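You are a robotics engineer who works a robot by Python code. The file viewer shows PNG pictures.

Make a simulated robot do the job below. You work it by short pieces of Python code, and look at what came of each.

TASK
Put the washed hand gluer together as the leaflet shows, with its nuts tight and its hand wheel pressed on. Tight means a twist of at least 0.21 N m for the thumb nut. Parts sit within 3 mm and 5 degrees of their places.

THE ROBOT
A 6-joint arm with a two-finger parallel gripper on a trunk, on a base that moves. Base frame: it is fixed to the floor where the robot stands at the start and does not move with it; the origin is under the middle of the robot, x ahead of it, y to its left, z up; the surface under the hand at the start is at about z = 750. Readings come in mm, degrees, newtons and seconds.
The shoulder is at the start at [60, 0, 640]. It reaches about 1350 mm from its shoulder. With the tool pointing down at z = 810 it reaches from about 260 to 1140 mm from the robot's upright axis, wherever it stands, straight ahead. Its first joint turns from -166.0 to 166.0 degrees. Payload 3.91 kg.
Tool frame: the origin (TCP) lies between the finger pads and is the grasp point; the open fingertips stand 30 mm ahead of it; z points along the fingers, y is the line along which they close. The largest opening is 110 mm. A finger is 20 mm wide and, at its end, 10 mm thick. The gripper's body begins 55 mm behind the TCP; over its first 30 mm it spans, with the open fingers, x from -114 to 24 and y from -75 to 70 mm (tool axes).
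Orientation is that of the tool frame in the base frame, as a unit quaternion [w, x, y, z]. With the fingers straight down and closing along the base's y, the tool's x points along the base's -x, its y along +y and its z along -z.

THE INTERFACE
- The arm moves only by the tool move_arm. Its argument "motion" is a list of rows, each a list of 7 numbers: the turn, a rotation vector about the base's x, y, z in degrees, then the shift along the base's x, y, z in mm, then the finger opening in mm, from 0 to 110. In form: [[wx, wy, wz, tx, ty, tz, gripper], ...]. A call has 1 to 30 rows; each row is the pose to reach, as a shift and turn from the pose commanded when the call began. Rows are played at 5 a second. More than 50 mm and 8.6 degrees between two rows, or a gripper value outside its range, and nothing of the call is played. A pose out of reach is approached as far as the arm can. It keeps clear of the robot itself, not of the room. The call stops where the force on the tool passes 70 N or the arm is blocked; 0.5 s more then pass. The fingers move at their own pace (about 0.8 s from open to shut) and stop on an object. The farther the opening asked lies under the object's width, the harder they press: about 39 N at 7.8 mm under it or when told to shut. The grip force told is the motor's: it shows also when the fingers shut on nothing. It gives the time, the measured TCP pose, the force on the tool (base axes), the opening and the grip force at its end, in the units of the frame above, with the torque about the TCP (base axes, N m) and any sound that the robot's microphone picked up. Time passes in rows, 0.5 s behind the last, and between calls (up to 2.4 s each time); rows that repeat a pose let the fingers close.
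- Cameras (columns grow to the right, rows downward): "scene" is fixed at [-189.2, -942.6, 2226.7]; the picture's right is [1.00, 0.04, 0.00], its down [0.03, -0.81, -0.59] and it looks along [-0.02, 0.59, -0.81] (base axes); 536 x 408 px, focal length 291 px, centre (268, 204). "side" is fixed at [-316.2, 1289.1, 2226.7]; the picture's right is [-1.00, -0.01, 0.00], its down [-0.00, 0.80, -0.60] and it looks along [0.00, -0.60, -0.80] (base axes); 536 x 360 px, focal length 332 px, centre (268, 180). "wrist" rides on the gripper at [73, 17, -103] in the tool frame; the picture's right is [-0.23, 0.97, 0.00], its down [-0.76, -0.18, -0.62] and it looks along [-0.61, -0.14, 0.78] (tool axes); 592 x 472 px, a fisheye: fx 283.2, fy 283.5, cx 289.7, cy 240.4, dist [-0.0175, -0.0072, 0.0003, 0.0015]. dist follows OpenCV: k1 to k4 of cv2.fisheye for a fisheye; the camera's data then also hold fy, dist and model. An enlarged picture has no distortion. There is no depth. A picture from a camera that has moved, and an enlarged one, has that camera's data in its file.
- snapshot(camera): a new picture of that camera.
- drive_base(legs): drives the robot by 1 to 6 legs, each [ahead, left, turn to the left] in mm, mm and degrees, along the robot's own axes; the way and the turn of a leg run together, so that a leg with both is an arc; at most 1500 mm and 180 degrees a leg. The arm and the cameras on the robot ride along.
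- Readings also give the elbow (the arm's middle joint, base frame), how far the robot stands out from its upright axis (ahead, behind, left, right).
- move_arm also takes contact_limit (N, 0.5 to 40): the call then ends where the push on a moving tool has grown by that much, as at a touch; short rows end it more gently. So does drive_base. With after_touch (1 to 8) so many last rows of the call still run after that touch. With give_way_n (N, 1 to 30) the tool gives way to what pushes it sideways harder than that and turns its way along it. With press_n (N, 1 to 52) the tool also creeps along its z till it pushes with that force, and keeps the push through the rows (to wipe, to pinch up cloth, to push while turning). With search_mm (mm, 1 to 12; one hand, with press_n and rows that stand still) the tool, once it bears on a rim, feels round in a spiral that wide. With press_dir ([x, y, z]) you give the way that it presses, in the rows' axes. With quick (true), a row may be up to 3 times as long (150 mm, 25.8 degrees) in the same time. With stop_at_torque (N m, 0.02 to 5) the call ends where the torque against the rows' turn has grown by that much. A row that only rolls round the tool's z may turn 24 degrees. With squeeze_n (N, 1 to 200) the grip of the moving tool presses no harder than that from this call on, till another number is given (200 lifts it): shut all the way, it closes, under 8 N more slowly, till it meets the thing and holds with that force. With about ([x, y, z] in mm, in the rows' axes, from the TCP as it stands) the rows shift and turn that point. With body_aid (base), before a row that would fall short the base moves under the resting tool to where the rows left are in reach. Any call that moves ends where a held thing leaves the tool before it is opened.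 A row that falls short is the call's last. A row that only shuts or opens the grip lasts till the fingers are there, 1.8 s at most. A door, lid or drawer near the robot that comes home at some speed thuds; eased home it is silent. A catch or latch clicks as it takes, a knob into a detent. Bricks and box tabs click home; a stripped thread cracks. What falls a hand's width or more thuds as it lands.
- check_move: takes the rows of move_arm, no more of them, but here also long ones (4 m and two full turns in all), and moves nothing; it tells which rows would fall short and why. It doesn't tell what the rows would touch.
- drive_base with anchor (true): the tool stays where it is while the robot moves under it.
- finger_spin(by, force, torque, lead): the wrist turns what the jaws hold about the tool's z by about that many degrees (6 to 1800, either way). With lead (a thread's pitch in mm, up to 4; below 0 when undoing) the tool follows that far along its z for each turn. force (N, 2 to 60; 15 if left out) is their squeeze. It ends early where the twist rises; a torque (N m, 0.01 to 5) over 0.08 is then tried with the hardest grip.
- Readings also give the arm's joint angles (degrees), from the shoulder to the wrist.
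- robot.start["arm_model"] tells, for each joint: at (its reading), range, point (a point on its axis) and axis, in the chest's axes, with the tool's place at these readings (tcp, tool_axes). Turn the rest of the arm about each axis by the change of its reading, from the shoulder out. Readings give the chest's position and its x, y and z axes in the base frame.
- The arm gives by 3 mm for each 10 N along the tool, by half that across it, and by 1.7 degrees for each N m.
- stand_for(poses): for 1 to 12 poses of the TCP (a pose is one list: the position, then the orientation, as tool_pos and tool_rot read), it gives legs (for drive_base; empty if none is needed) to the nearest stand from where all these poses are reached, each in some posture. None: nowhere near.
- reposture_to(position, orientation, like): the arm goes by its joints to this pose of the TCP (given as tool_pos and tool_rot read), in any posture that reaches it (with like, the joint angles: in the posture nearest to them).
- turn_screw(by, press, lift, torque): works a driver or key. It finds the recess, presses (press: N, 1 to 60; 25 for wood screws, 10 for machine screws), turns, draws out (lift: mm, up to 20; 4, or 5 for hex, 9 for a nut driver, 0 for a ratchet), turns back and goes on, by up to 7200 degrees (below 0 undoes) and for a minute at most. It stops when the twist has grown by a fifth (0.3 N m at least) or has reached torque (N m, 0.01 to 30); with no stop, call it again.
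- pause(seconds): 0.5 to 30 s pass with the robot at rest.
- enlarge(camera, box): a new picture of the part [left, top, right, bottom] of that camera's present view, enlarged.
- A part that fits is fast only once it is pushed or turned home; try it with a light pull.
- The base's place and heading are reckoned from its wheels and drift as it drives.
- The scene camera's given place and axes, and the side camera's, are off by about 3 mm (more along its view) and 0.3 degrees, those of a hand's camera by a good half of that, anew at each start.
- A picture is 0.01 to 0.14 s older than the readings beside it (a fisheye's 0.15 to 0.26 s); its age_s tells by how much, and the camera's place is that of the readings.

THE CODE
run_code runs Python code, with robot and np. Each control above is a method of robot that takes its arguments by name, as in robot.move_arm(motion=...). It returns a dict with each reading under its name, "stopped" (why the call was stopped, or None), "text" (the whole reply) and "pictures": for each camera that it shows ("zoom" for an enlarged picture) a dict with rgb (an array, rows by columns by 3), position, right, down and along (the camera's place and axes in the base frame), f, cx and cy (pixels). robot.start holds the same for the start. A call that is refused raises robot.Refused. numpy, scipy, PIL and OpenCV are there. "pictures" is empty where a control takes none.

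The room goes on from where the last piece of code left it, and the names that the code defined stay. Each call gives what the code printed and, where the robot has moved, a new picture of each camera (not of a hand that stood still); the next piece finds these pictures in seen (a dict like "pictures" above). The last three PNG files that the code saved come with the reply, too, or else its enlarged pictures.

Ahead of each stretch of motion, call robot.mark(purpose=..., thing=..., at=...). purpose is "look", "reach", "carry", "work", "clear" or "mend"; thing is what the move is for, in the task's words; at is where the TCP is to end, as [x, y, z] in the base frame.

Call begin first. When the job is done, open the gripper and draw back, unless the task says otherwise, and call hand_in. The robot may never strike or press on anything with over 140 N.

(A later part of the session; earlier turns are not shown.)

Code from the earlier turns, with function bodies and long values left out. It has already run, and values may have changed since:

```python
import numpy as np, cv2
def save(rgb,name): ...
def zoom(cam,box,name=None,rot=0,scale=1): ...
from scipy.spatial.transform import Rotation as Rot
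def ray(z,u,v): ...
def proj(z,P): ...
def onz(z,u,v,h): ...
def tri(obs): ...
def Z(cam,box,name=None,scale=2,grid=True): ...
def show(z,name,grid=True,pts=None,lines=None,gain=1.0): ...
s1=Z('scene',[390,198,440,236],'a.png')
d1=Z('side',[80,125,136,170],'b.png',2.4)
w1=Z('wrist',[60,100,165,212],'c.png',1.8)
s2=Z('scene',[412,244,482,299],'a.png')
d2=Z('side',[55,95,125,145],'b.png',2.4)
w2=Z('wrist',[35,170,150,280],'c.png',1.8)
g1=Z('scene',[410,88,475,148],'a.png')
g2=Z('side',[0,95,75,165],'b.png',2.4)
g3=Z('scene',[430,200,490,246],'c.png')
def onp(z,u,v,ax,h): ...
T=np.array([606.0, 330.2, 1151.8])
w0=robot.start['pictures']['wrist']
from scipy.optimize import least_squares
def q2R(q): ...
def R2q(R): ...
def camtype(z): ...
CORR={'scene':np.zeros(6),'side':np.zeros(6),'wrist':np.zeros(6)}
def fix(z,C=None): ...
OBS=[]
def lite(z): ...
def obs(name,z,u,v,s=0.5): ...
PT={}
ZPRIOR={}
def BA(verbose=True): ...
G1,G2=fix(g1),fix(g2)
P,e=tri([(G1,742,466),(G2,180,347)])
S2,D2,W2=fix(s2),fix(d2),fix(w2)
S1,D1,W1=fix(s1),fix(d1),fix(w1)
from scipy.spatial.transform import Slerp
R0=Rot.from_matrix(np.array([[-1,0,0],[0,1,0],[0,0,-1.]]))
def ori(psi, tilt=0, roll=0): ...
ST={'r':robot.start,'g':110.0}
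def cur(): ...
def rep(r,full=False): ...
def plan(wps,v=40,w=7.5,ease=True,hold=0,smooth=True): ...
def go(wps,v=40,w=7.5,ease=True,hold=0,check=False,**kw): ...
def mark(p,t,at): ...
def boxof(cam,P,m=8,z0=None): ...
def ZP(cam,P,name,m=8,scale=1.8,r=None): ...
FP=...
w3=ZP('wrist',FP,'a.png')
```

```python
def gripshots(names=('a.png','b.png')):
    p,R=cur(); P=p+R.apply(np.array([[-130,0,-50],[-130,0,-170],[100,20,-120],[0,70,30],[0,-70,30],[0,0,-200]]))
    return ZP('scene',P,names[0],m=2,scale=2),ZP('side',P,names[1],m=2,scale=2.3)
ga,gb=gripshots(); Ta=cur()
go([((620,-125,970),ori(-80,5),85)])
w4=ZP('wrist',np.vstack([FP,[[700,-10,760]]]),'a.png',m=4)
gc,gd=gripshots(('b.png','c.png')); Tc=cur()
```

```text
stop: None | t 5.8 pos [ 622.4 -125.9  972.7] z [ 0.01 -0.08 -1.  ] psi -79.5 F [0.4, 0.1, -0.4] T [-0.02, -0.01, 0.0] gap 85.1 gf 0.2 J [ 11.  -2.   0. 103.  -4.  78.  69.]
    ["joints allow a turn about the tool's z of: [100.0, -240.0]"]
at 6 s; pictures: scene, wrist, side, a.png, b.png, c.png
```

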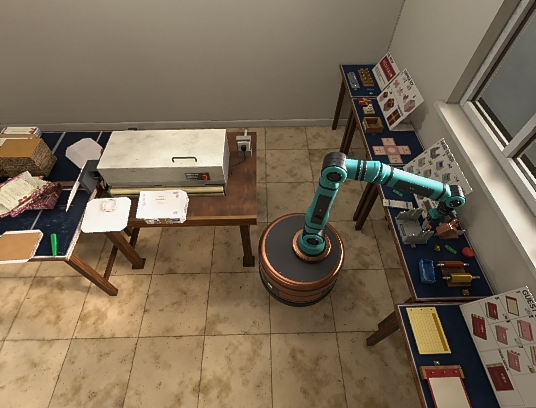

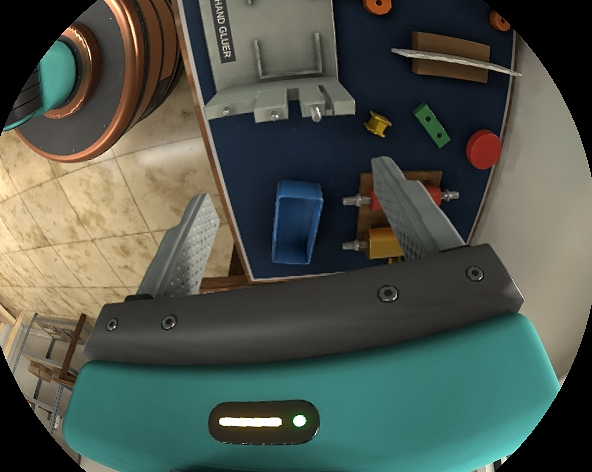

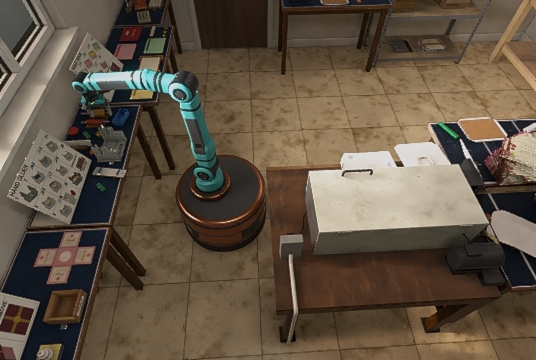

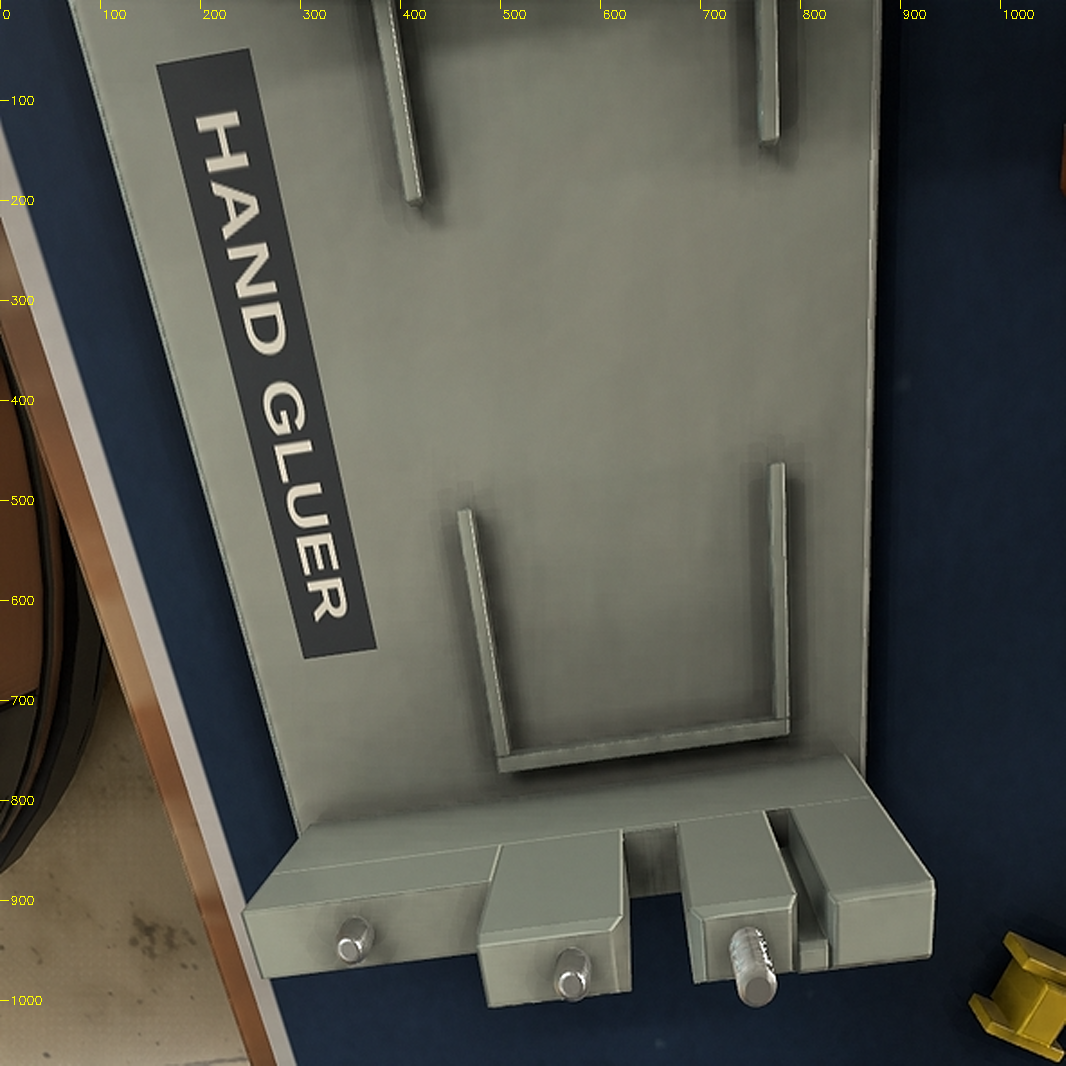

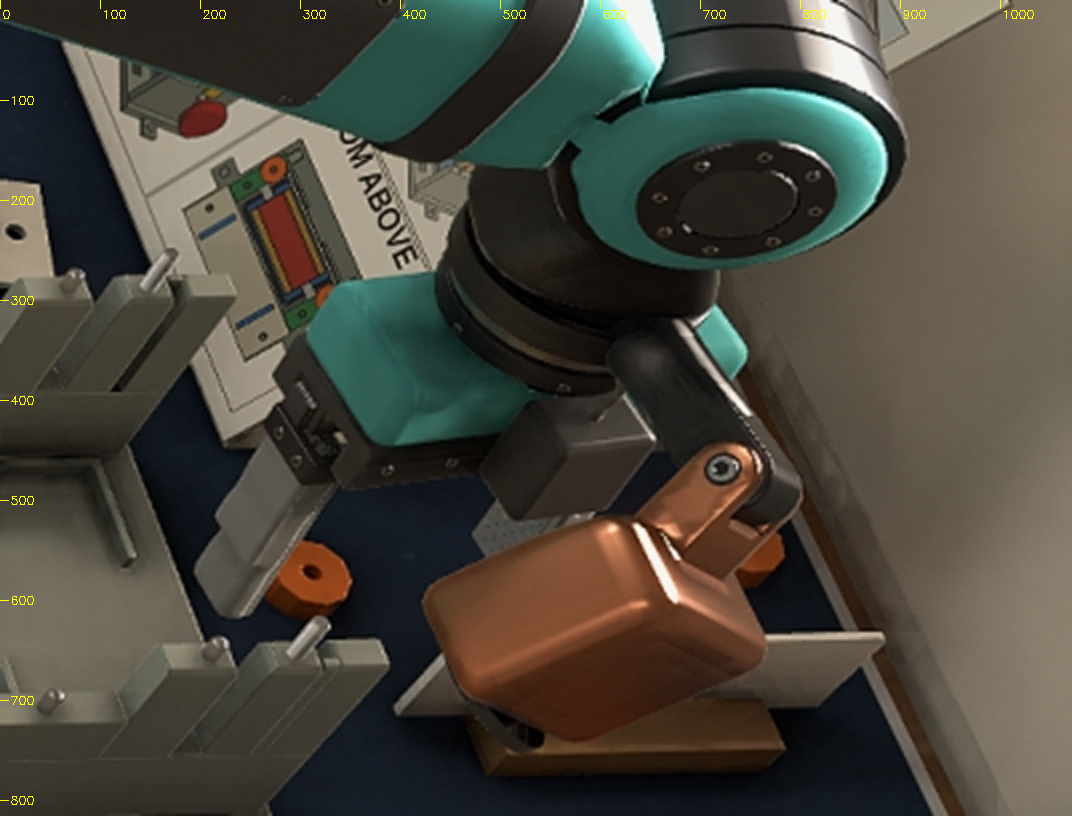

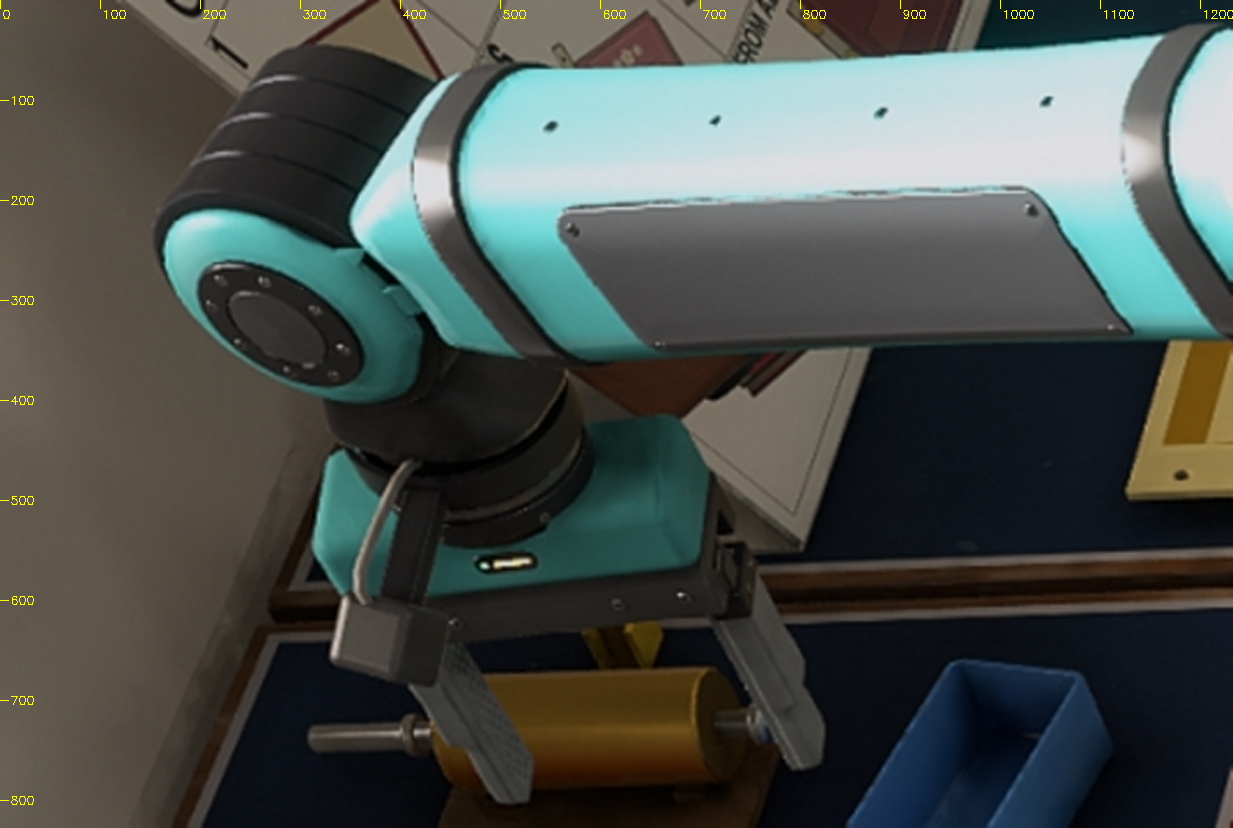

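```python
for n,(u,v) in {'Rtp':(351,947),'Rpin':(572,985),'Rstud':(757,989)}.items():
    print(n,proj(fix(w4),PT[n]).round(0),(u,v)); obs(n,w4,u,v,0.3)
def intool(z,T):
    z=fix(z); p,R=T; o=dict(z); Ri=R.inv()
    o['position']=Ri.apply(z['position']-p)
    for k in ('right','down','along'): o[k]=Ri.apply(z[k])
    return o
T0=(T,q2R(robot.start['tool_rot']))
A,B=intool(g1,T0),intool(gc,Tc)
print('bolt',tri([(A,648,389),(B,722,467)]))
print('outer bottom -y',tri([(A,695,628),(B,468,698)]))
print('outer top -y',tri([(A,743,472),(B,678,605)]))
print('inner bottom -y',tri([(A,612,620),(B,425,600)]))
print('inner top -y',tri([(A,655,465),(B,630,520)]))
print('lens',tri([(A,672,641),(B,490,730)]))
show(ga,'a.png')
w5=Z('wrist',[255,165,345,275],'b.png',1.8)
w6=Z('wrist',[350,0,535,180],'c.png',2)
```

```text
Rtp [342. 949.] (351, 947)
Rpin [561. 983.] (572, 985)
Rstud [746. 986.] (757, 989)
bolt (array([ -80.88,  -11.21, -139.35]), array([0.54, 0.54]))
outer bottom -y (array([-108.45,  -74.07,  -78.82]), array([1.34, 1.34]))
outer top -y (array([-114.88,  -37.49, -124.1 ]), array([0.2, 0.2]))
inner bottom -y (array([-76.72, -72.25, -81.61]), array([0.11, 0.11]))
inner top -y (array([ -84.47,  -33.46, -122.92]), array([0.02, 0.02]))
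lens (array([-111.42,  -62.44,  -63.53]), array([0.66, 0.66]))
at 6 s; pictures: a.png, b.png, c.png
```

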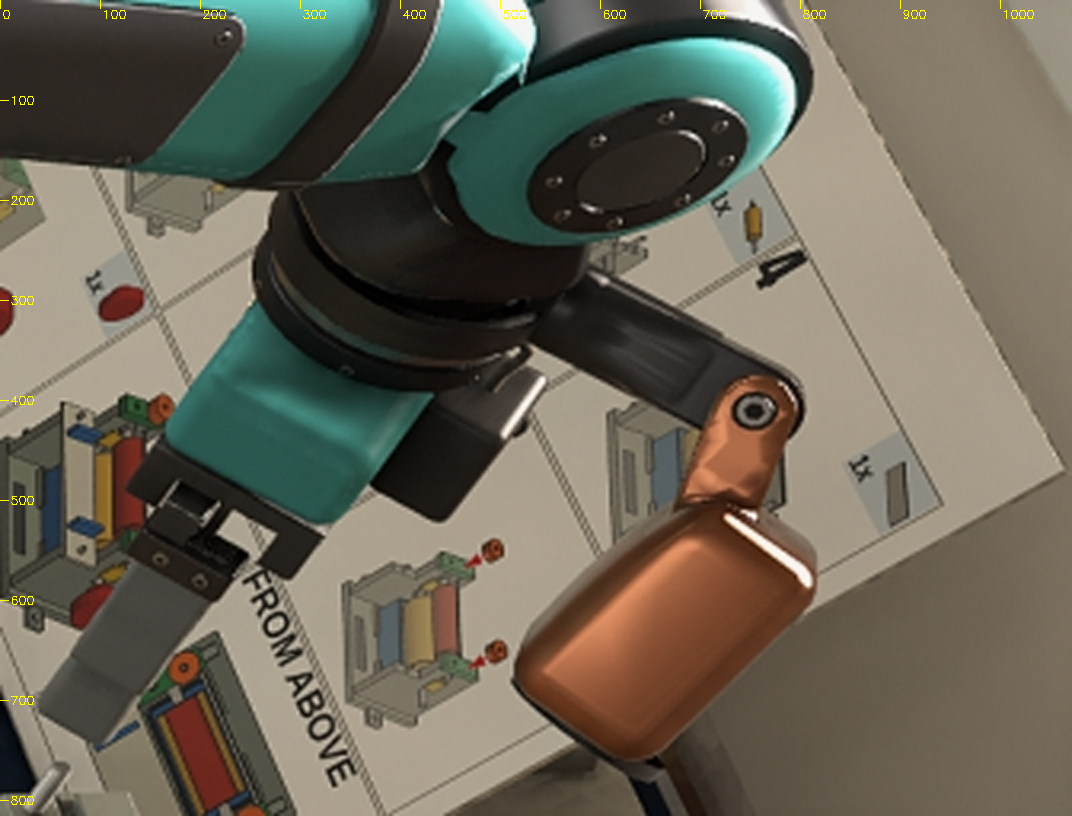

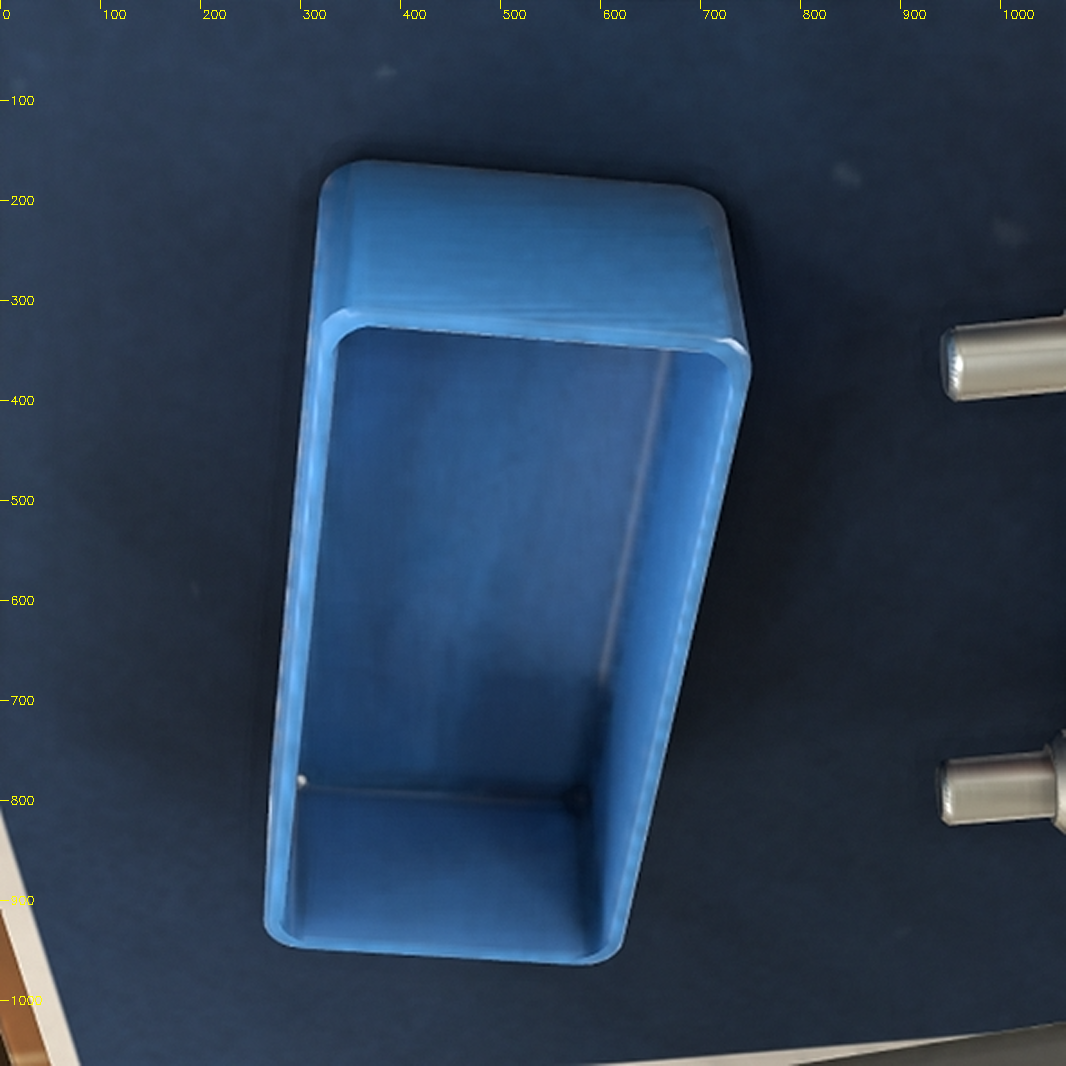

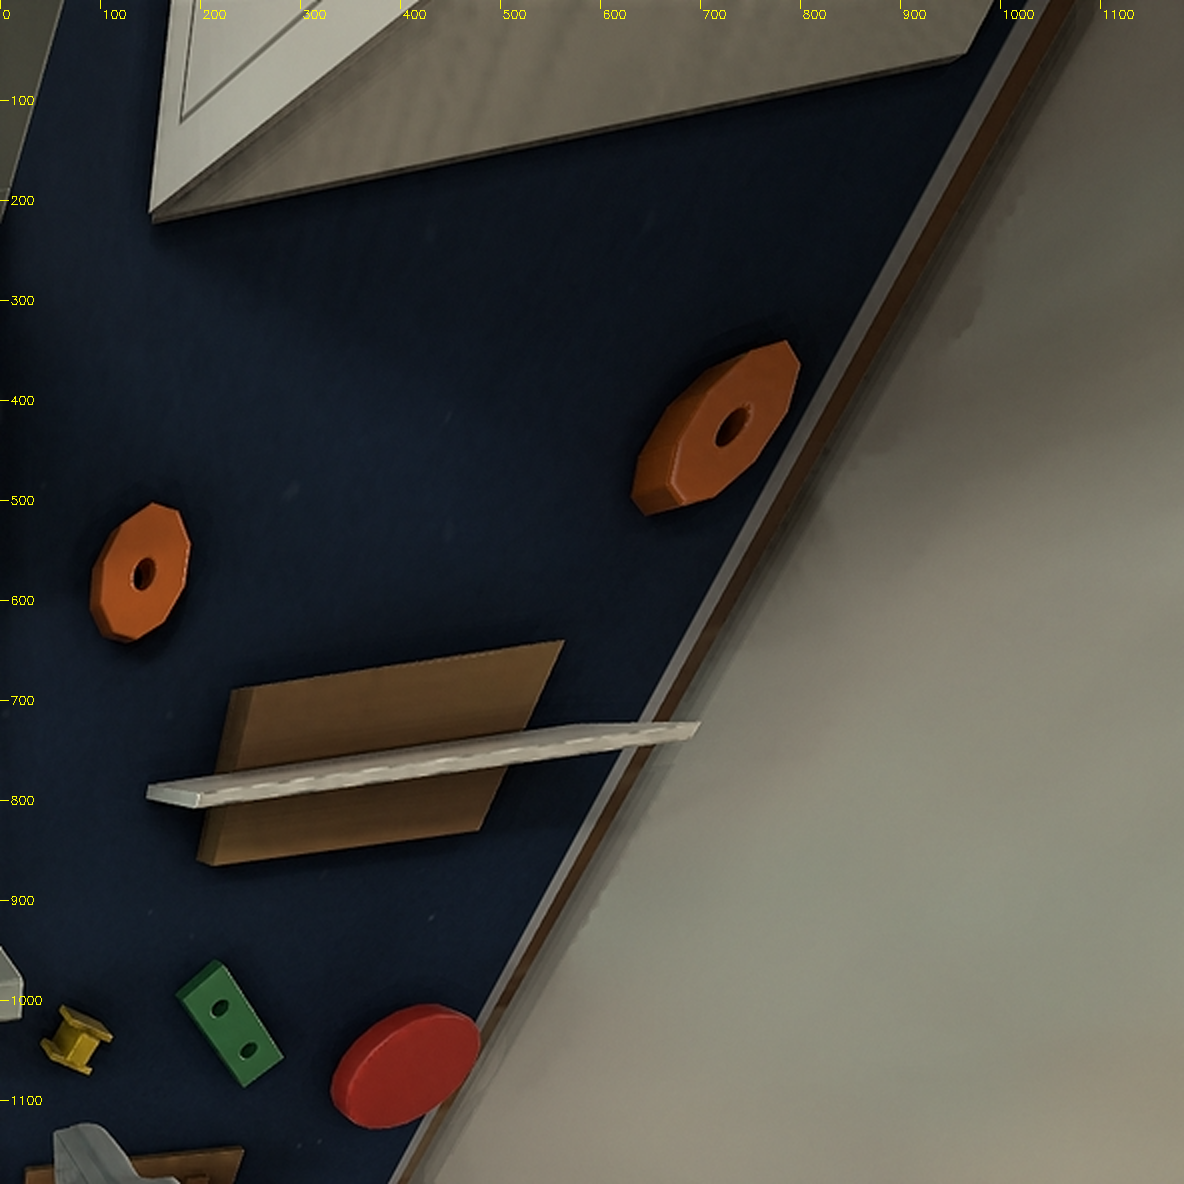

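```python
obs('nut1',w6,144,573,0.4); obs('cap2a',w6,220,1008,0.4); obs('cap2b',w6,248,1050,0.4)
obs('nut2',w6,733,426,0.4); obs('nut2',g3,465,439)
obs('redA',w5,950,364,0.6); obs('yelA',w5,945,793,0.6)
# rib ends (top centre of the end), label corners
obs('ribLf',w3,521,495,.3); obs('ribLf',w4,413,201,.3); obs('ribLf',s1,369,605)
obs('ribLr',w3,693,607,.3); obs('ribLr',w4,769,139,.3); obs('ribLr',s1,591,601)
obs('ribRf',w3,461,606,.3); obs('ribRf',w4,464,512,.3); obs('ribRf',d1,787,402)
obs('ribRr',w3,624,705,.3); obs('ribRr',w4,777,465,.3)
obs('lab1',w3,432,346,.3); obs('lab1',w4,157,65,.3); obs('lab1',s1,203,559)
obs('lab2',w3,482,381,.3); obs('lab2',w4,248,48,.3); obs('lab2',s1,259,558)
obs('lab3',w3,371,612,.3); obs('lab3',w4,377,648,.3); obs('lab3',d1,877,364); obs('lab3',w1,523,521)
obs('lab4',w3,324,586,.3); obs('lab4',w4,304,659,.3); obs('lab4',d1,931,362); obs('lab4',w1,484,472)
BA()
```

```text
Lpin [604.4  39.9 874.5] [0.3 0.2 0.7 0.1]
Lstud [633.5  41.5 886.2] [0.2 0.1 0.4 0.2]
Ltp [562.1  37.2 841.3] [0.2 0.2 0.3 0.1]
Rpin [ 613.4 -112.6  874.6] [0.3 0.1 0.3 0.2]
Rstud [ 642.5 -110.7  886.3] [0.5 0.8 0.3 0.7 0.3]
Rtp [ 571.1 -115.   841.3] [0.5 0.  0.7 0.1]
cap2a [ 789.9 -147.5  765.5] [0.2 0.6 0.4 0.9 0.7]
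cap2b [ 810.8 -167.6  765.8] [0.  0.2 0.1 0.1]
ftL [646.1 133.  772.9] [0.2 0.1]
lab1 [551.4   0.3 764.2] [0.1 0.2 0.7]
lab2 [567.    1.2 764.5] [0.  0.2 0.6]
lab3 [572.  -78.4 764.7] [0.3 0.3 0.7 0.4]
lab4 [556.  -79.7 764.3] [0.1 0.2 0.3 0.4]
leafBL [683.7 466.9 758.7] [0.2 0.2]
leafBR [706.5  46.2 762.3] [0.1 0.1]
leafTL [ 832.1  477.6 1018.8] [0.2 0.2]
nut1 [719.8 -14.1 766.4] [0.3 0.2 0.4 0.6 0.4]
nut2 [883.1   5.6 768.3] [0.3 0.4]
redA [ 688.6 -261.7  776.2] [0.2 0.4 1.3 0.4]
ribLf [591.6 -17.1 769.7] [0.2 0.1 0.4]
ribLr [652.9 -13.3 770.1] [0.4 0.2 0.6]
ribRf [594.  -57.8 768.8] [0.2 0.1 0.6]
ribRr [655.2 -54.1 769.5] [0.4 0.4]
screwL [587.9  64.9 760.6] [0.1 0.4 0.1]
yelA [ 692.7 -336.7  783.8] [0.4 0.3 1.4 0.7]
{'scene': array([-3.15,  1.43, -5.91, -0.06, -0.09, -0.12]), 'side': array([ 0.3 ,  5.13, -3.66,  0.03,  0.17,  0.16]), 'wrist': array([ 0.82,  4.41,  2.38, -0.27, -0.2 , -0.01])}
at 6 s; pictures: none, as the robot has not moved
```

```python
for z in (w4,w5,w6): print(z['position'],z['along'],z['age_s'])
r=robot.snapshot(camera='wrist'); print(r.keys(), r['text']); z=r['pictures']['wrist']; print(z['position'],z['along'],z['age_s'])
print(ST['r']['pictures']['wrist']['position'])
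w4b=ZP('wrist',np.vstack([FP,[[700,-10,760]]]),'a.png',m=4)
print(w4b['f'],w4['f'],w4b['cx'],w4['cx'],w4b['cy'],w4['cy'])
for z,Tt in ((w0,T0),(w3,Ta),(w4,Tc)):
    print(Tt[1].inv().apply(z['position']-Tt[0]), Tt[1].inv().apply(z['along']).round(4),Tt[1].inv().apply(z['right']).round(4))
```

```text
[ 624.   -42.2 1070.6] [-0.02 -0.68 -0.73] 0.236
[ 624.   -42.2 1070.6] [-0.02 -0.68 -0.73] 0.236
[ 624.   -42.2 1070.6] [-0.02 -0.68 -0.73] 0.236
dict_keys(['stopped', 'text', 'taken', 'pictures']) taken
[ 624.   -42.2 1070.6] [-0.02 -0.68 -0.73] 0.236
Traceback (most recent call last):
  File "code16", line 4, in <module>
    print(ST['r']['pictures']['wrist']['position'])
          ~~~~~~~~~~~~~~~~~~~^^^^^^^^^
KeyError: 'wrist'
at 6 s; pictures: none, as the robot has not moved
```

```python
print(ST['r']['pictures'].keys(), seen['wrist']['position'])
for z,Tt in ((w0,T0),(w3,Ta),(w4,Tc)):
    print(Tt[1].inv().apply(z['position']-Tt[0]), Tt[1].inv().apply(z['along']).round(4)*100,Tt[1].inv().apply(z['right']).round(4)*100)
VC={}
def vkey(z): return tuple(np.round(z['position'],1))
def fix(z,C=None,view=True):
    C=C or CORR; c=C[camtype(z)].copy()
    if view and vkey(z) in VC: c=c+VC[vkey(z)]
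    M=np.stack([z['right'],z['down'],z['along']],1)
    u_,s_,v_=np.linalg.svd(M); M=u_@v_
    M2=M@Rot.from_rotvec(np.radians(c[3:])).as_matrix()
    o=dict(z); o['position']=np.array(z['position'])+M@c[:3]; o['right'],o['down'],o['along']=M2[:,0],M2[:,1],M2[:,2]
    return o
def BA(verbose=True,sp=0.7,sr=0.12):
    names=sorted(set(o[0] for o in OBS)); names=[n for n in names if sum(o[0]==n for o in OBS)>1]
    ob=[o for o in OBS if o[0] in names]
    P0=np.array([tri([(fix(o[1]),o[2],o[3]) for o in ob if o[0]==n])[0] for n in names])
    loc=[]
    for n,z,u,v,s in ob:
        M=np.stack([z['right'],z['down'],z['along']],1); u_,s_,v_=np.linalg.svd(M); M=u_@v_
        zz=dict(z); zz['right'],zz['down'],zz['along']=np.eye(3)
        loc.append((M,ray(zz,u,v)[1]))
    keys=[]
    for o in ob:
        if camtype(o[1])=='wrist' and vkey(o[1]) not in keys: keys.append(vkey(o[1]))
    nv=len(keys)
    vi=np.array([keys.index(vkey(o[1])) if camtype(o[1])=='wrist' else nv for o in ob])
    Ms=np.array([l[0] for l in loc]); ds=np.array([l[1] for l in loc]); os_=np.array([o[1]['position'] for o in ob],float)
    ci=np.array([['scene','side','wrist'].index(camtype(o[1])) for o in ob]); pi=np.array([names.index(o[0]) for o in ob]); ss=np.array([o[4] for o in ob])
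    sig=np.array([[3,3,5,.3,.3,.3],[3,3,5,.3,.3,.3],[1.7,1.7,2.5,.17,.17,.17]]); sv=np.array([sp]*3+[sr]*3)
    n0=18+6*nv
    def f(x,full=False):
        c=x[:18].reshape(3,6); vc=np.vstack([x[18:n0].reshape(-1,6),np.zeros(6)]); P=x[n0:].reshape(-1,3)
        cc=c[ci]+vc[vi]
        Rm=Rot.from_rotvec(np.radians(cc[:,3:])).as_matrix()
        o=os_+np.einsum('nij,nj->ni',Ms,cc[:,:3]); d=np.einsum('nij,njk,nk->ni',Ms,Rm,ds)
        e=np.cross(P[pi]-o,d)
        if full: return np.linalg.norm(e,axis=1)
        ex=[(P[names.index(n),2]-h)/s for n,(h,s) in ZPRIOR.items() if n in names]
        return np.concatenate([(e/ss[:,None]).ravel(),(c/sig).ravel(),(vc[:-1]/sv).ravel(),ex])
    x0=np.concatenate([CORR['scene'],CORR['side'],CORR['wrist'],np.zeros(6*nv),P0.ravel()])
    r=least_squares(f,x0,loss='soft_l1',f_scale=2.5)
    for i,k in enumerate(['scene','side','wrist']): CORR[k]=r.x[6*i:6*i+6].copy()
    for i,k in enumerate(keys): VC[k]=r.x[18+6*i:24+6*i].copy()
    e=f(r.x,True)
    for i,n in enumerate(names):
        PT[n]=r.x[n0+3*i:n0+3+3*i].copy()
        if verbose is True or (verbose and n in verbose): print(n,PT[n].round(1),e[pi==i].round(1))
    print(CORR,'cost',r.cost)
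    for k in keys: print(k,VC[k])
BA()
```

```text
dict_keys([]) [ 624.   -42.2 1070.6]
[  73.31   18.2  -102.95] [-60.82 -14.27  78.09] [-22.73  97.38   0.09]
[  72.45   16.97 -103.07] [-60.58 -14.15  78.29] [-22.72  97.38   0.03]
[  73.85   16.48 -104.24] [-60.81 -14.11  78.12] [-22.8   97.37  -0.16]
Lpin [602.4  42.5 874.6] [0.2 0.1 0.4 0.1]
Lstud [631.4  44.2 886.3] [0.2 0.2 0.2 0.1]
Ltp [560.2  39.7 841.6] [0.2 0.4 0.3 0.1]
Rpin [ 611.9 -109.1  874.3] [0.2 0.2 0.3 0.1]
Rstud [ 640.8 -107.2  886. ] [0.3 0.8 0.1 0.4 0.1]
Rtp [ 569.9 -111.7  841. ] [0.4 0.1 0.7 0.3]
cap2a [ 788.2 -143.6  765. ] [0.1 0.4 0.1 0.2 0.2]
cap2b [ 808.9 -163.7  765.1] [0.3 0.  0.1 0.1]
ftL [643.9 136.  772.6] [0.1 0. ]
lab1 [549.9   3.  764.2] [0.1 0.  0.4]
lab2 [565.5   3.9 764.5] [0.  0.1 0.3]
lab3 [570.8 -75.3 764.9] [0.1 0.2 0.5 0.3]
lab4 [554.9 -76.6 764.5] [0.1 0.  0.1 0.3]
leafBL [680.6 468.2 759.4] [0.2 0.2]
leafBR [704.4  49.1 762.3] [0.1 0.1]
leafTL [ 828.6  478.9 1018.7] [0.1 0.1]
nut1 [717.8 -10.8 766.3] [0.3 0.1 0.2 0.1 0.1]
nut2 [880.5   8.9 767.9] [0.1 0.1]
redA [ 687.3 -257.7  775.6] [0.1 0.3 1.  0.1]
ribLf [590.1 -14.2 769.7] [0.2 0.1 0.6]
ribLr [651.2 -10.2 770. ] [0.6 0.3 0.7]
ribRf [592.6 -54.7 768.9] [0.2 0.1 0.7]
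ribRr [653.6 -50.8 769.6] [0.2 0.2]
screwL [585.9  67.6 761.4] [0.  0.1 0. ]
yelA [ 691.5 -332.4  783. ] [0.3 0.1 1.1 0.3]
{'scene': array([-0.72,  0.32, -0.7 , -0.05, -0.16, -0.17]), 'side': array([ 0.18,  1.17,  2.12, -0.06,  0.13,  0.01]), 'wrist': array([-0.72,  1.47,  1.34, -0.18,  0.04, -0.09])} cost 21.31013948238775
(np.float64(532.9), np.float64(348.4), np.float64(1254.9)) [-0.12  0.12  0.13 -0.01  0.07 -0.03]
(np.float64(570.6), np.float64(88.6), np.float64(1110.9)) [ 0.47  0.46 -0.6  -0.04  0.09 -0.05]
(np.float64(624.0), np.float64(-42.2), np.float64(1070.6)) [-0.46 -0.33  0.57 -0.03 -0.15  0.03]
at 6 s; pictures: none, as the robot has not moved
```

```python
FY=3.55; FO=np.array([621.7,-32.4,0]); FR=Rot.from_euler('z',FY,degrees=True)
def F2W(p): return FO+FR.apply(np.array(p,float))
def W2F(p): return FR.inv().apply(np.array(p,float)-FO)
W4,W5,W3,W6=fix(w4),fix(w5),fix(w3),fix(w6); S1,D1,W1,S2,D2,W2=[fix(z) for z in (s1,d1,w1,s2,d2,w2)]
print('end rib',[W2F(onz(W4,u,v,769.5)) for u,v in [(499,772),(498,757),(789,733),(789,719),(510,755),(776,720)]])
print('wall R',)
for n,o in {'rear-top inner':[(D1,451,72),(W1,482,943),(W4,935,893)],'rear-top outer':[(W3,549,1025),(W4,932,957)],
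 'slot bottom inner front':[(W4,623,829),(W3,443,818),(W1,478,731)],'slot bottom inner rear':[(W4,677,823),(W3,474,836),(W1,499,761)],
 'blade slot bottom front':[(W4,765,812),(W3,524,860),(W1,549,806)],
 'pin block front top outer':[(W4,489,1006),(W1,245,742)],'pin block front top inner':[(W4,479,947),(W1,279,735)],
 'front top outer':[(W4,262,979),(W3,184,774),(W1,186,546)],
 }.items():
    P,e=tri(o); print(n,W2F(P),e)
for h,pp in ((803,[(623,829),(677,823),(765,812),(790,809)]),(864,[(610,930),(614,991),(704,921),(706,981),(792,912),(795,970),(836,907),(832,967),(800,940),(828,940)])):
    print(h,[W2F(onz(W4,u,v,h)).round(1)[:2] for u,v in pp])
print('tray')
for o in ([(S2,168,226),(D2,1165,466),(W2,293,285),(W5,336,322)],[(S2,315,250),(D2,1029,456),(W2,393,409),(W5,738,350)],[(S2,361,553),(D2,1160,240),(W2,122,428),(W5,611,952)],[(S2,200,527),(W2,3,305),(W5,280,935)]):
    print(*tri(o))
h=793
E={'xlo':[(312,400),(272,880)],'xhi':[(741,420),(630,900)],'yhi':[(380,309),(690,334)],'ylo':[(320,948),(580,964)]}
for k,v in E.items(): print(k,[onz(W5,u,vv,h) for u,vv in v])
print('bottom',[onz(W5,u,v,753) for u,v in [(380,160),(670,184)]])
```

```text
end rib [array([-31.73, -63.94, 769.5 ]), array([-31.42, -61.14, 769.5 ]), array([ 32.33, -63.82, 769.5 ]), array([ 32.38, -61.28, 769.5 ]), array([-28.73, -61.07, 769.5 ]), array([ 29.57, -61.15, 769.5 ])]
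wall R
rear-top inner [ 45.65 -71.85 864.4 ] [0.28 0.33 0.27]
rear-top outer [ 45.33 -81.51 865.04] [0.06 0.06]
slot bottom inner front [ -5.34 -69.31 808.79] [0.38 0.87 0.52]
slot bottom inner rear [  5.31 -68.91 810.85] [0.46 0.72 0.45]
blade slot bottom front [ 23.64 -69.85 807.32] [0.33 0.2  0.51]
pin block front top outer [-29.41 -80.51 865.92] [0.22 0.22]
pin block front top inner [-28.75 -71.34 864.15] [0.95 0.95]
front top outer [-77.48 -81.85 831.92] [0.15 0.15 0.14]
803 [array([ -5.1, -70.6]), array([  5.9, -70.8]), array([ 23.7, -70.9]), array([ 28.7, -70.9])]
864 [array([ -7.7, -71.5]), array([ -8.2, -81.2]), array([  7.8, -71.9]), array([  7.5, -81.4]), array([ 22.3, -72.2]), array([ 22.6, -81.3]), array([ 29.5, -72.3]), array([ 28.9, -81.5]), array([ 23.5, -76.7]), array([ 28.2, -77.2])]
tray
[ 606.27 -235.12  792.61] [1.2  1.35 0.45 0.45]
[ 657.01 -242.19  792.37] [0.94 1.48 1.07 0.49]
[ 640.3  -356.02  792.55] [0.56 0.8  0.44 0.97]
[ 588.82 -348.47  791.96] [0.36 0.45 0.52]
xlo [array([ 602.18, -246.15,  793.  ]), array([ 589.26, -334.61,  793.  ])]
xhi [array([ 657.21, -252.51,  793.  ]), array([ 643.29, -342.43,  793.  ])]
yhi [array([ 611.7 , -232.75,  793.  ]), array([ 650.35, -238.72,  793.  ])]
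ylo [array([ 595.33, -350.3 ,  793.  ]), array([ 635.55, -356.58,  793.  ])]
bottom [array([ 611.56, -235.78,  753.  ]), array([ 651.1 , -241.76,  753.  ])]
at 6 s; pictures: none, as the robot has not moved
```

```python
CAMP=np.array([73.2,17.2,-103.4]); _a=np.array([-0.6074,-0.1418,0.7817]);_a/=np.linalg.norm(_a); _r=np.array([-0.2274,0.9738,0]); _r-=_a*(_r@_a); _r/=np.linalg.norm(_r)
CAMM=np.stack([_r,np.cross(_a,_r),_a],1)
def tcp_from_cam(z=None):
    z=z or robot.snapshot(camera='wrist')['pictures']['wrist']
    M=np.stack([z['right'],z['down'],z['along']],1); R=Rot.from_matrix(M@CAMM.T)
    return np.array(z['position'])-R.apply(CAMP),R
def info():
    p,R=tcp_from_cam(); M=R.as_matrix(); print('cam-derived tcp',p.round(1),'F-frame',W2F(p).round(1),'z',(M[:,2]*57.3).round(2)[:2],'psi %.2f'%np.degrees(np.arctan2(-M[0,1],M[1,1])))
info()
mark('reach','tray',[622.9,-294.5,805])
go([((623,-280,885),ori(-98.7,0),80),((622.9,-294.5,835),None,76)],v=[40,25])
info()
w7=Z('wrist',[170,60,420,290],'a.png',1.8)
```

```text
cam-derived tcp [ 621.7 -125.4  973.6] F-frame [ -5.8 -92.8 973.6] z [ 0.75 -4.62] psi -79.56
stop: None | t 8.5 pos [ 623.8 -295.3  834.9] z [-0. -0. -1.] psi -98.7 F [0.3, 0.7, 0.2] T [0.0, -0.03, -0.05] gap 76.3 gf 0.1 J [ 28.   7.   0. 107.  -0.  66.  71.]
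    ["joints allow a turn about the tool's z of: [100.0, -240.0]"]
cam-derived tcp [ 623.2 -294.9  834.8] F-frame [ -14.7 -262.1  834.8] z [-0.29 -0.06] psi -98.83
at 9 s; pictures: scene, wrist, side, a.png
```

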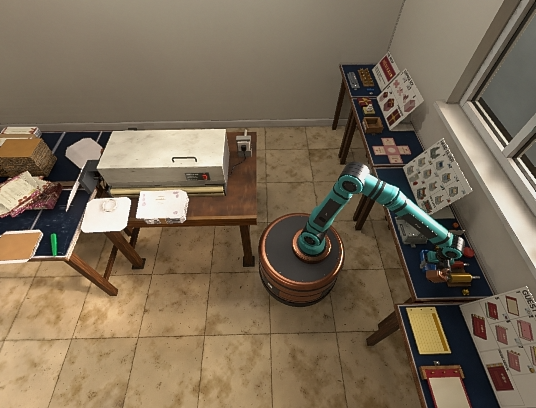

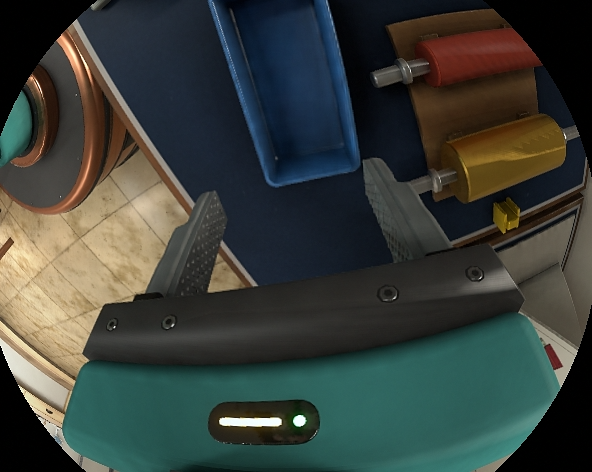

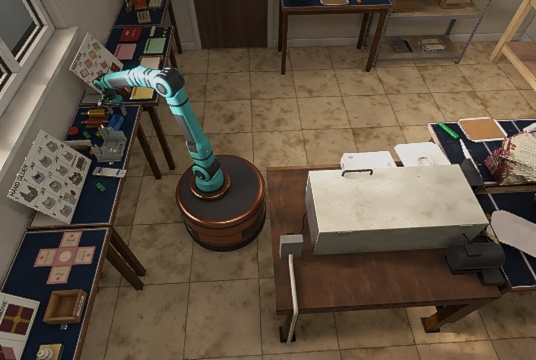

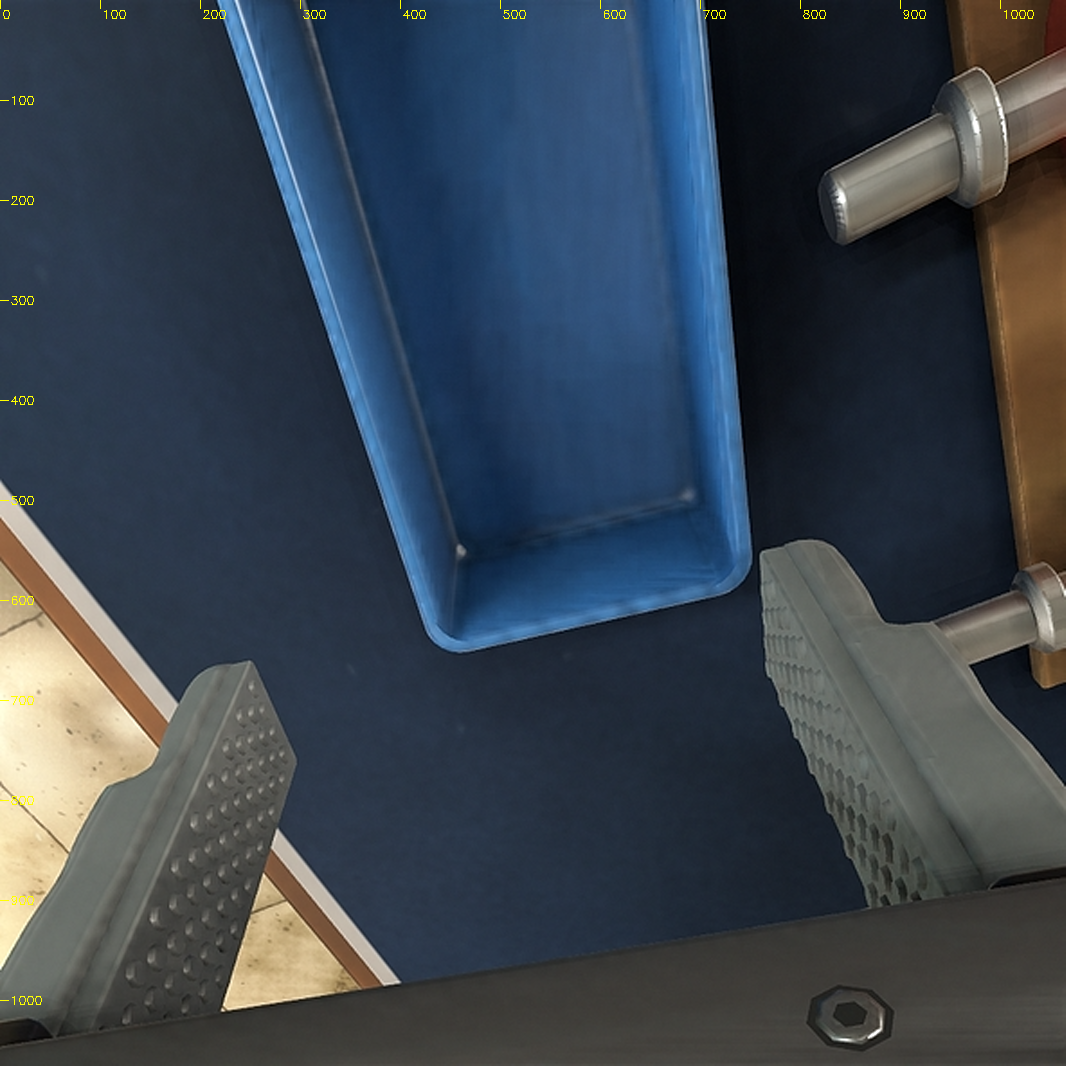

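```python
def camtool(z,view=False):
    """camera in tool axes (nominal mount + fitted mount error)"""
    o=dict(z); c=CORR['wrist']; M2=CAMM@Rot.from_rotvec(np.radians(c[3:])).as_matrix()
    o['position']=CAMP+CAMM@c[:3]; o['right'],o['down'],o['along']=M2[:,0],M2[:,1],M2[:,2]; return o
C7=camtool(w7)
for u,v in [(251,661),(297,762),(761,552),(766,672)]: print(onz(C7,u,v,30))
W7=fix(w7)
for k,v in {'xlo':[(230,40),(415,600)],'xhi':[(707,40),(749,530)],'ylo':[(480,650),(710,597)]}.items():
    for u,vv in v:
        P=onz(W7,u,vv,793); print(k,P,P[:2]@[0.9885,-0.1513],P[:2]@[0.1513,0.9885])
w8=Z('wrist',[360,5,590,215],'a.png',2)
w9=Z('wrist',[480,185,535,245],'b.png',1.5)
```

```text
[ 10.03 -39.87  30.  ]
[-10.03 -39.78  30.  ]
[ 9.92 40.45 30.  ]
[-10.5   40.06  30.  ]
xlo [ 620.88 -211.34  793.  ] 645.7155462372516 -114.97471056498988
xlo [ 610.73 -283.89  793.  ] 646.656510812123 -188.22072742459744
xhi [ 673.27 -232.39  793.  ] 700.6896181699908 -127.84869599078255
xhi [ 664.82 -292.71  793.  ] 701.4610974381294 -188.75530291864385
ylo [ 617.17 -296.41  793.  ] 654.9203372658637 -199.62007046964706
ylo [ 656.33 -301.51  793.  ] 694.4031882830943 -198.74086914954125
at 9 s; pictures: a.png, b.png
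```

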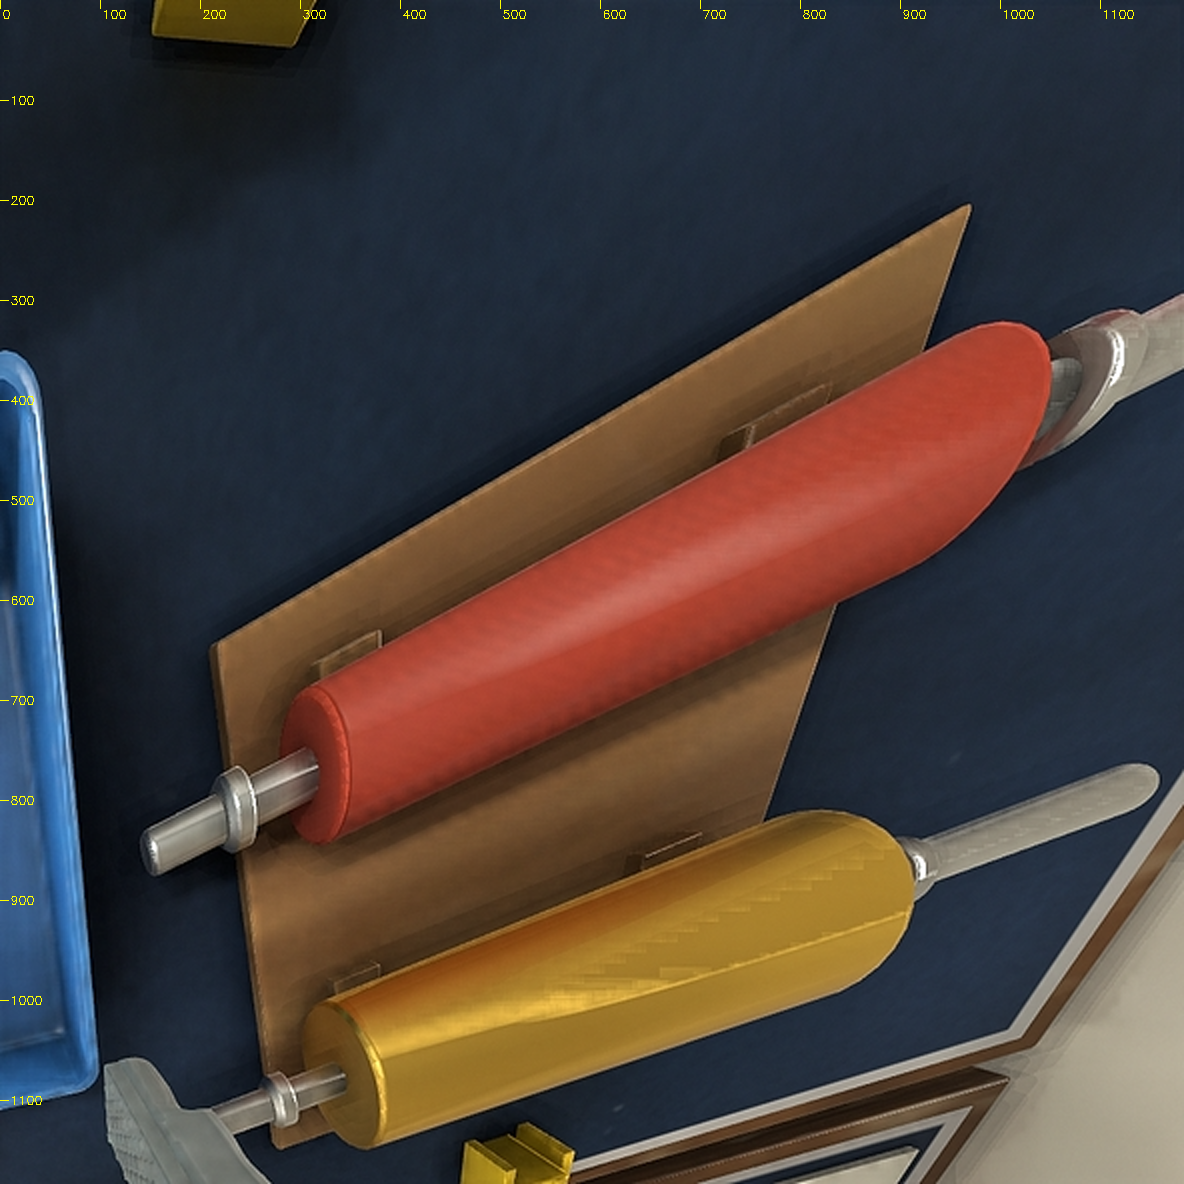

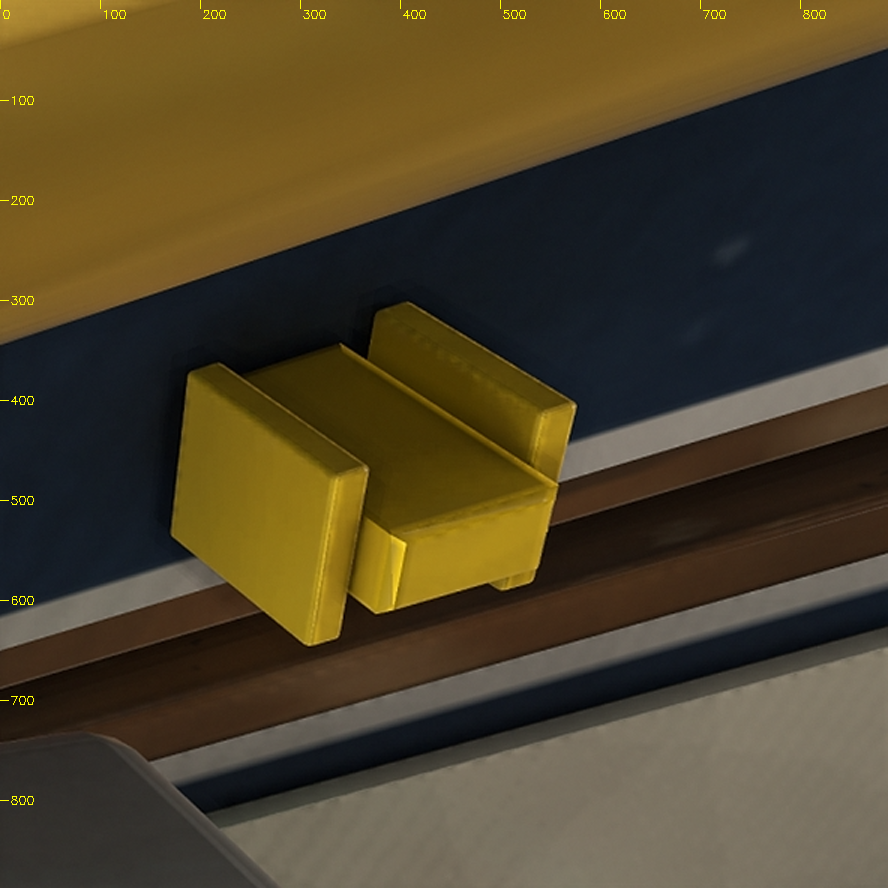

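```python
print(onz(W7,834,203,775.6),PT['redA'])
print(lite(w7)); print(lite(seen['wrist']))
sx=Z('scene',[405,235,482,299],'a.png')
dx=Z('side',[65,85,145,145],'b.png',2.4)
print(proj(W7,[[595.3,-350.3,793],[635.5,-356.6,793]]), proj(W7,PT['redA']))
```

```text
[ 688.56 -257.51  775.6 ] [ 687.28 -257.69  775.61]
{'position': array([ 652. , -225.1,  938. ]), 'right': array([ 0.93, -0.37, -0.  ]), 'down': array([-0.29, -0.72,  0.63]), 'along': array([-0.24, -0.58, -0.78]), 'f': 935.64, 'cx': 505.26, 'cy': 830.16, 'age_s': 0.235}
{'position': array([ 652. , -225.1,  938. ]), 'right': array([ 0.93, -0.37, -0.  ]), 'down': array([-0.29, -0.72,  0.63]), 'along': array([-0.24, -0.58, -0.78]), 'f': 283.2, 'cx': 289.7, 'cy': 240.4, 'fy': 283.5, 'dist': array([-0.02, -0.01,  0.  ,  0.  ]), 'model': 'fisheye', 'age_s': 0.235}
[[483.65 897.34]
 [676.34 865.33]] [825.3  208.29]
at 9 s; pictures: a.png, b.png
```

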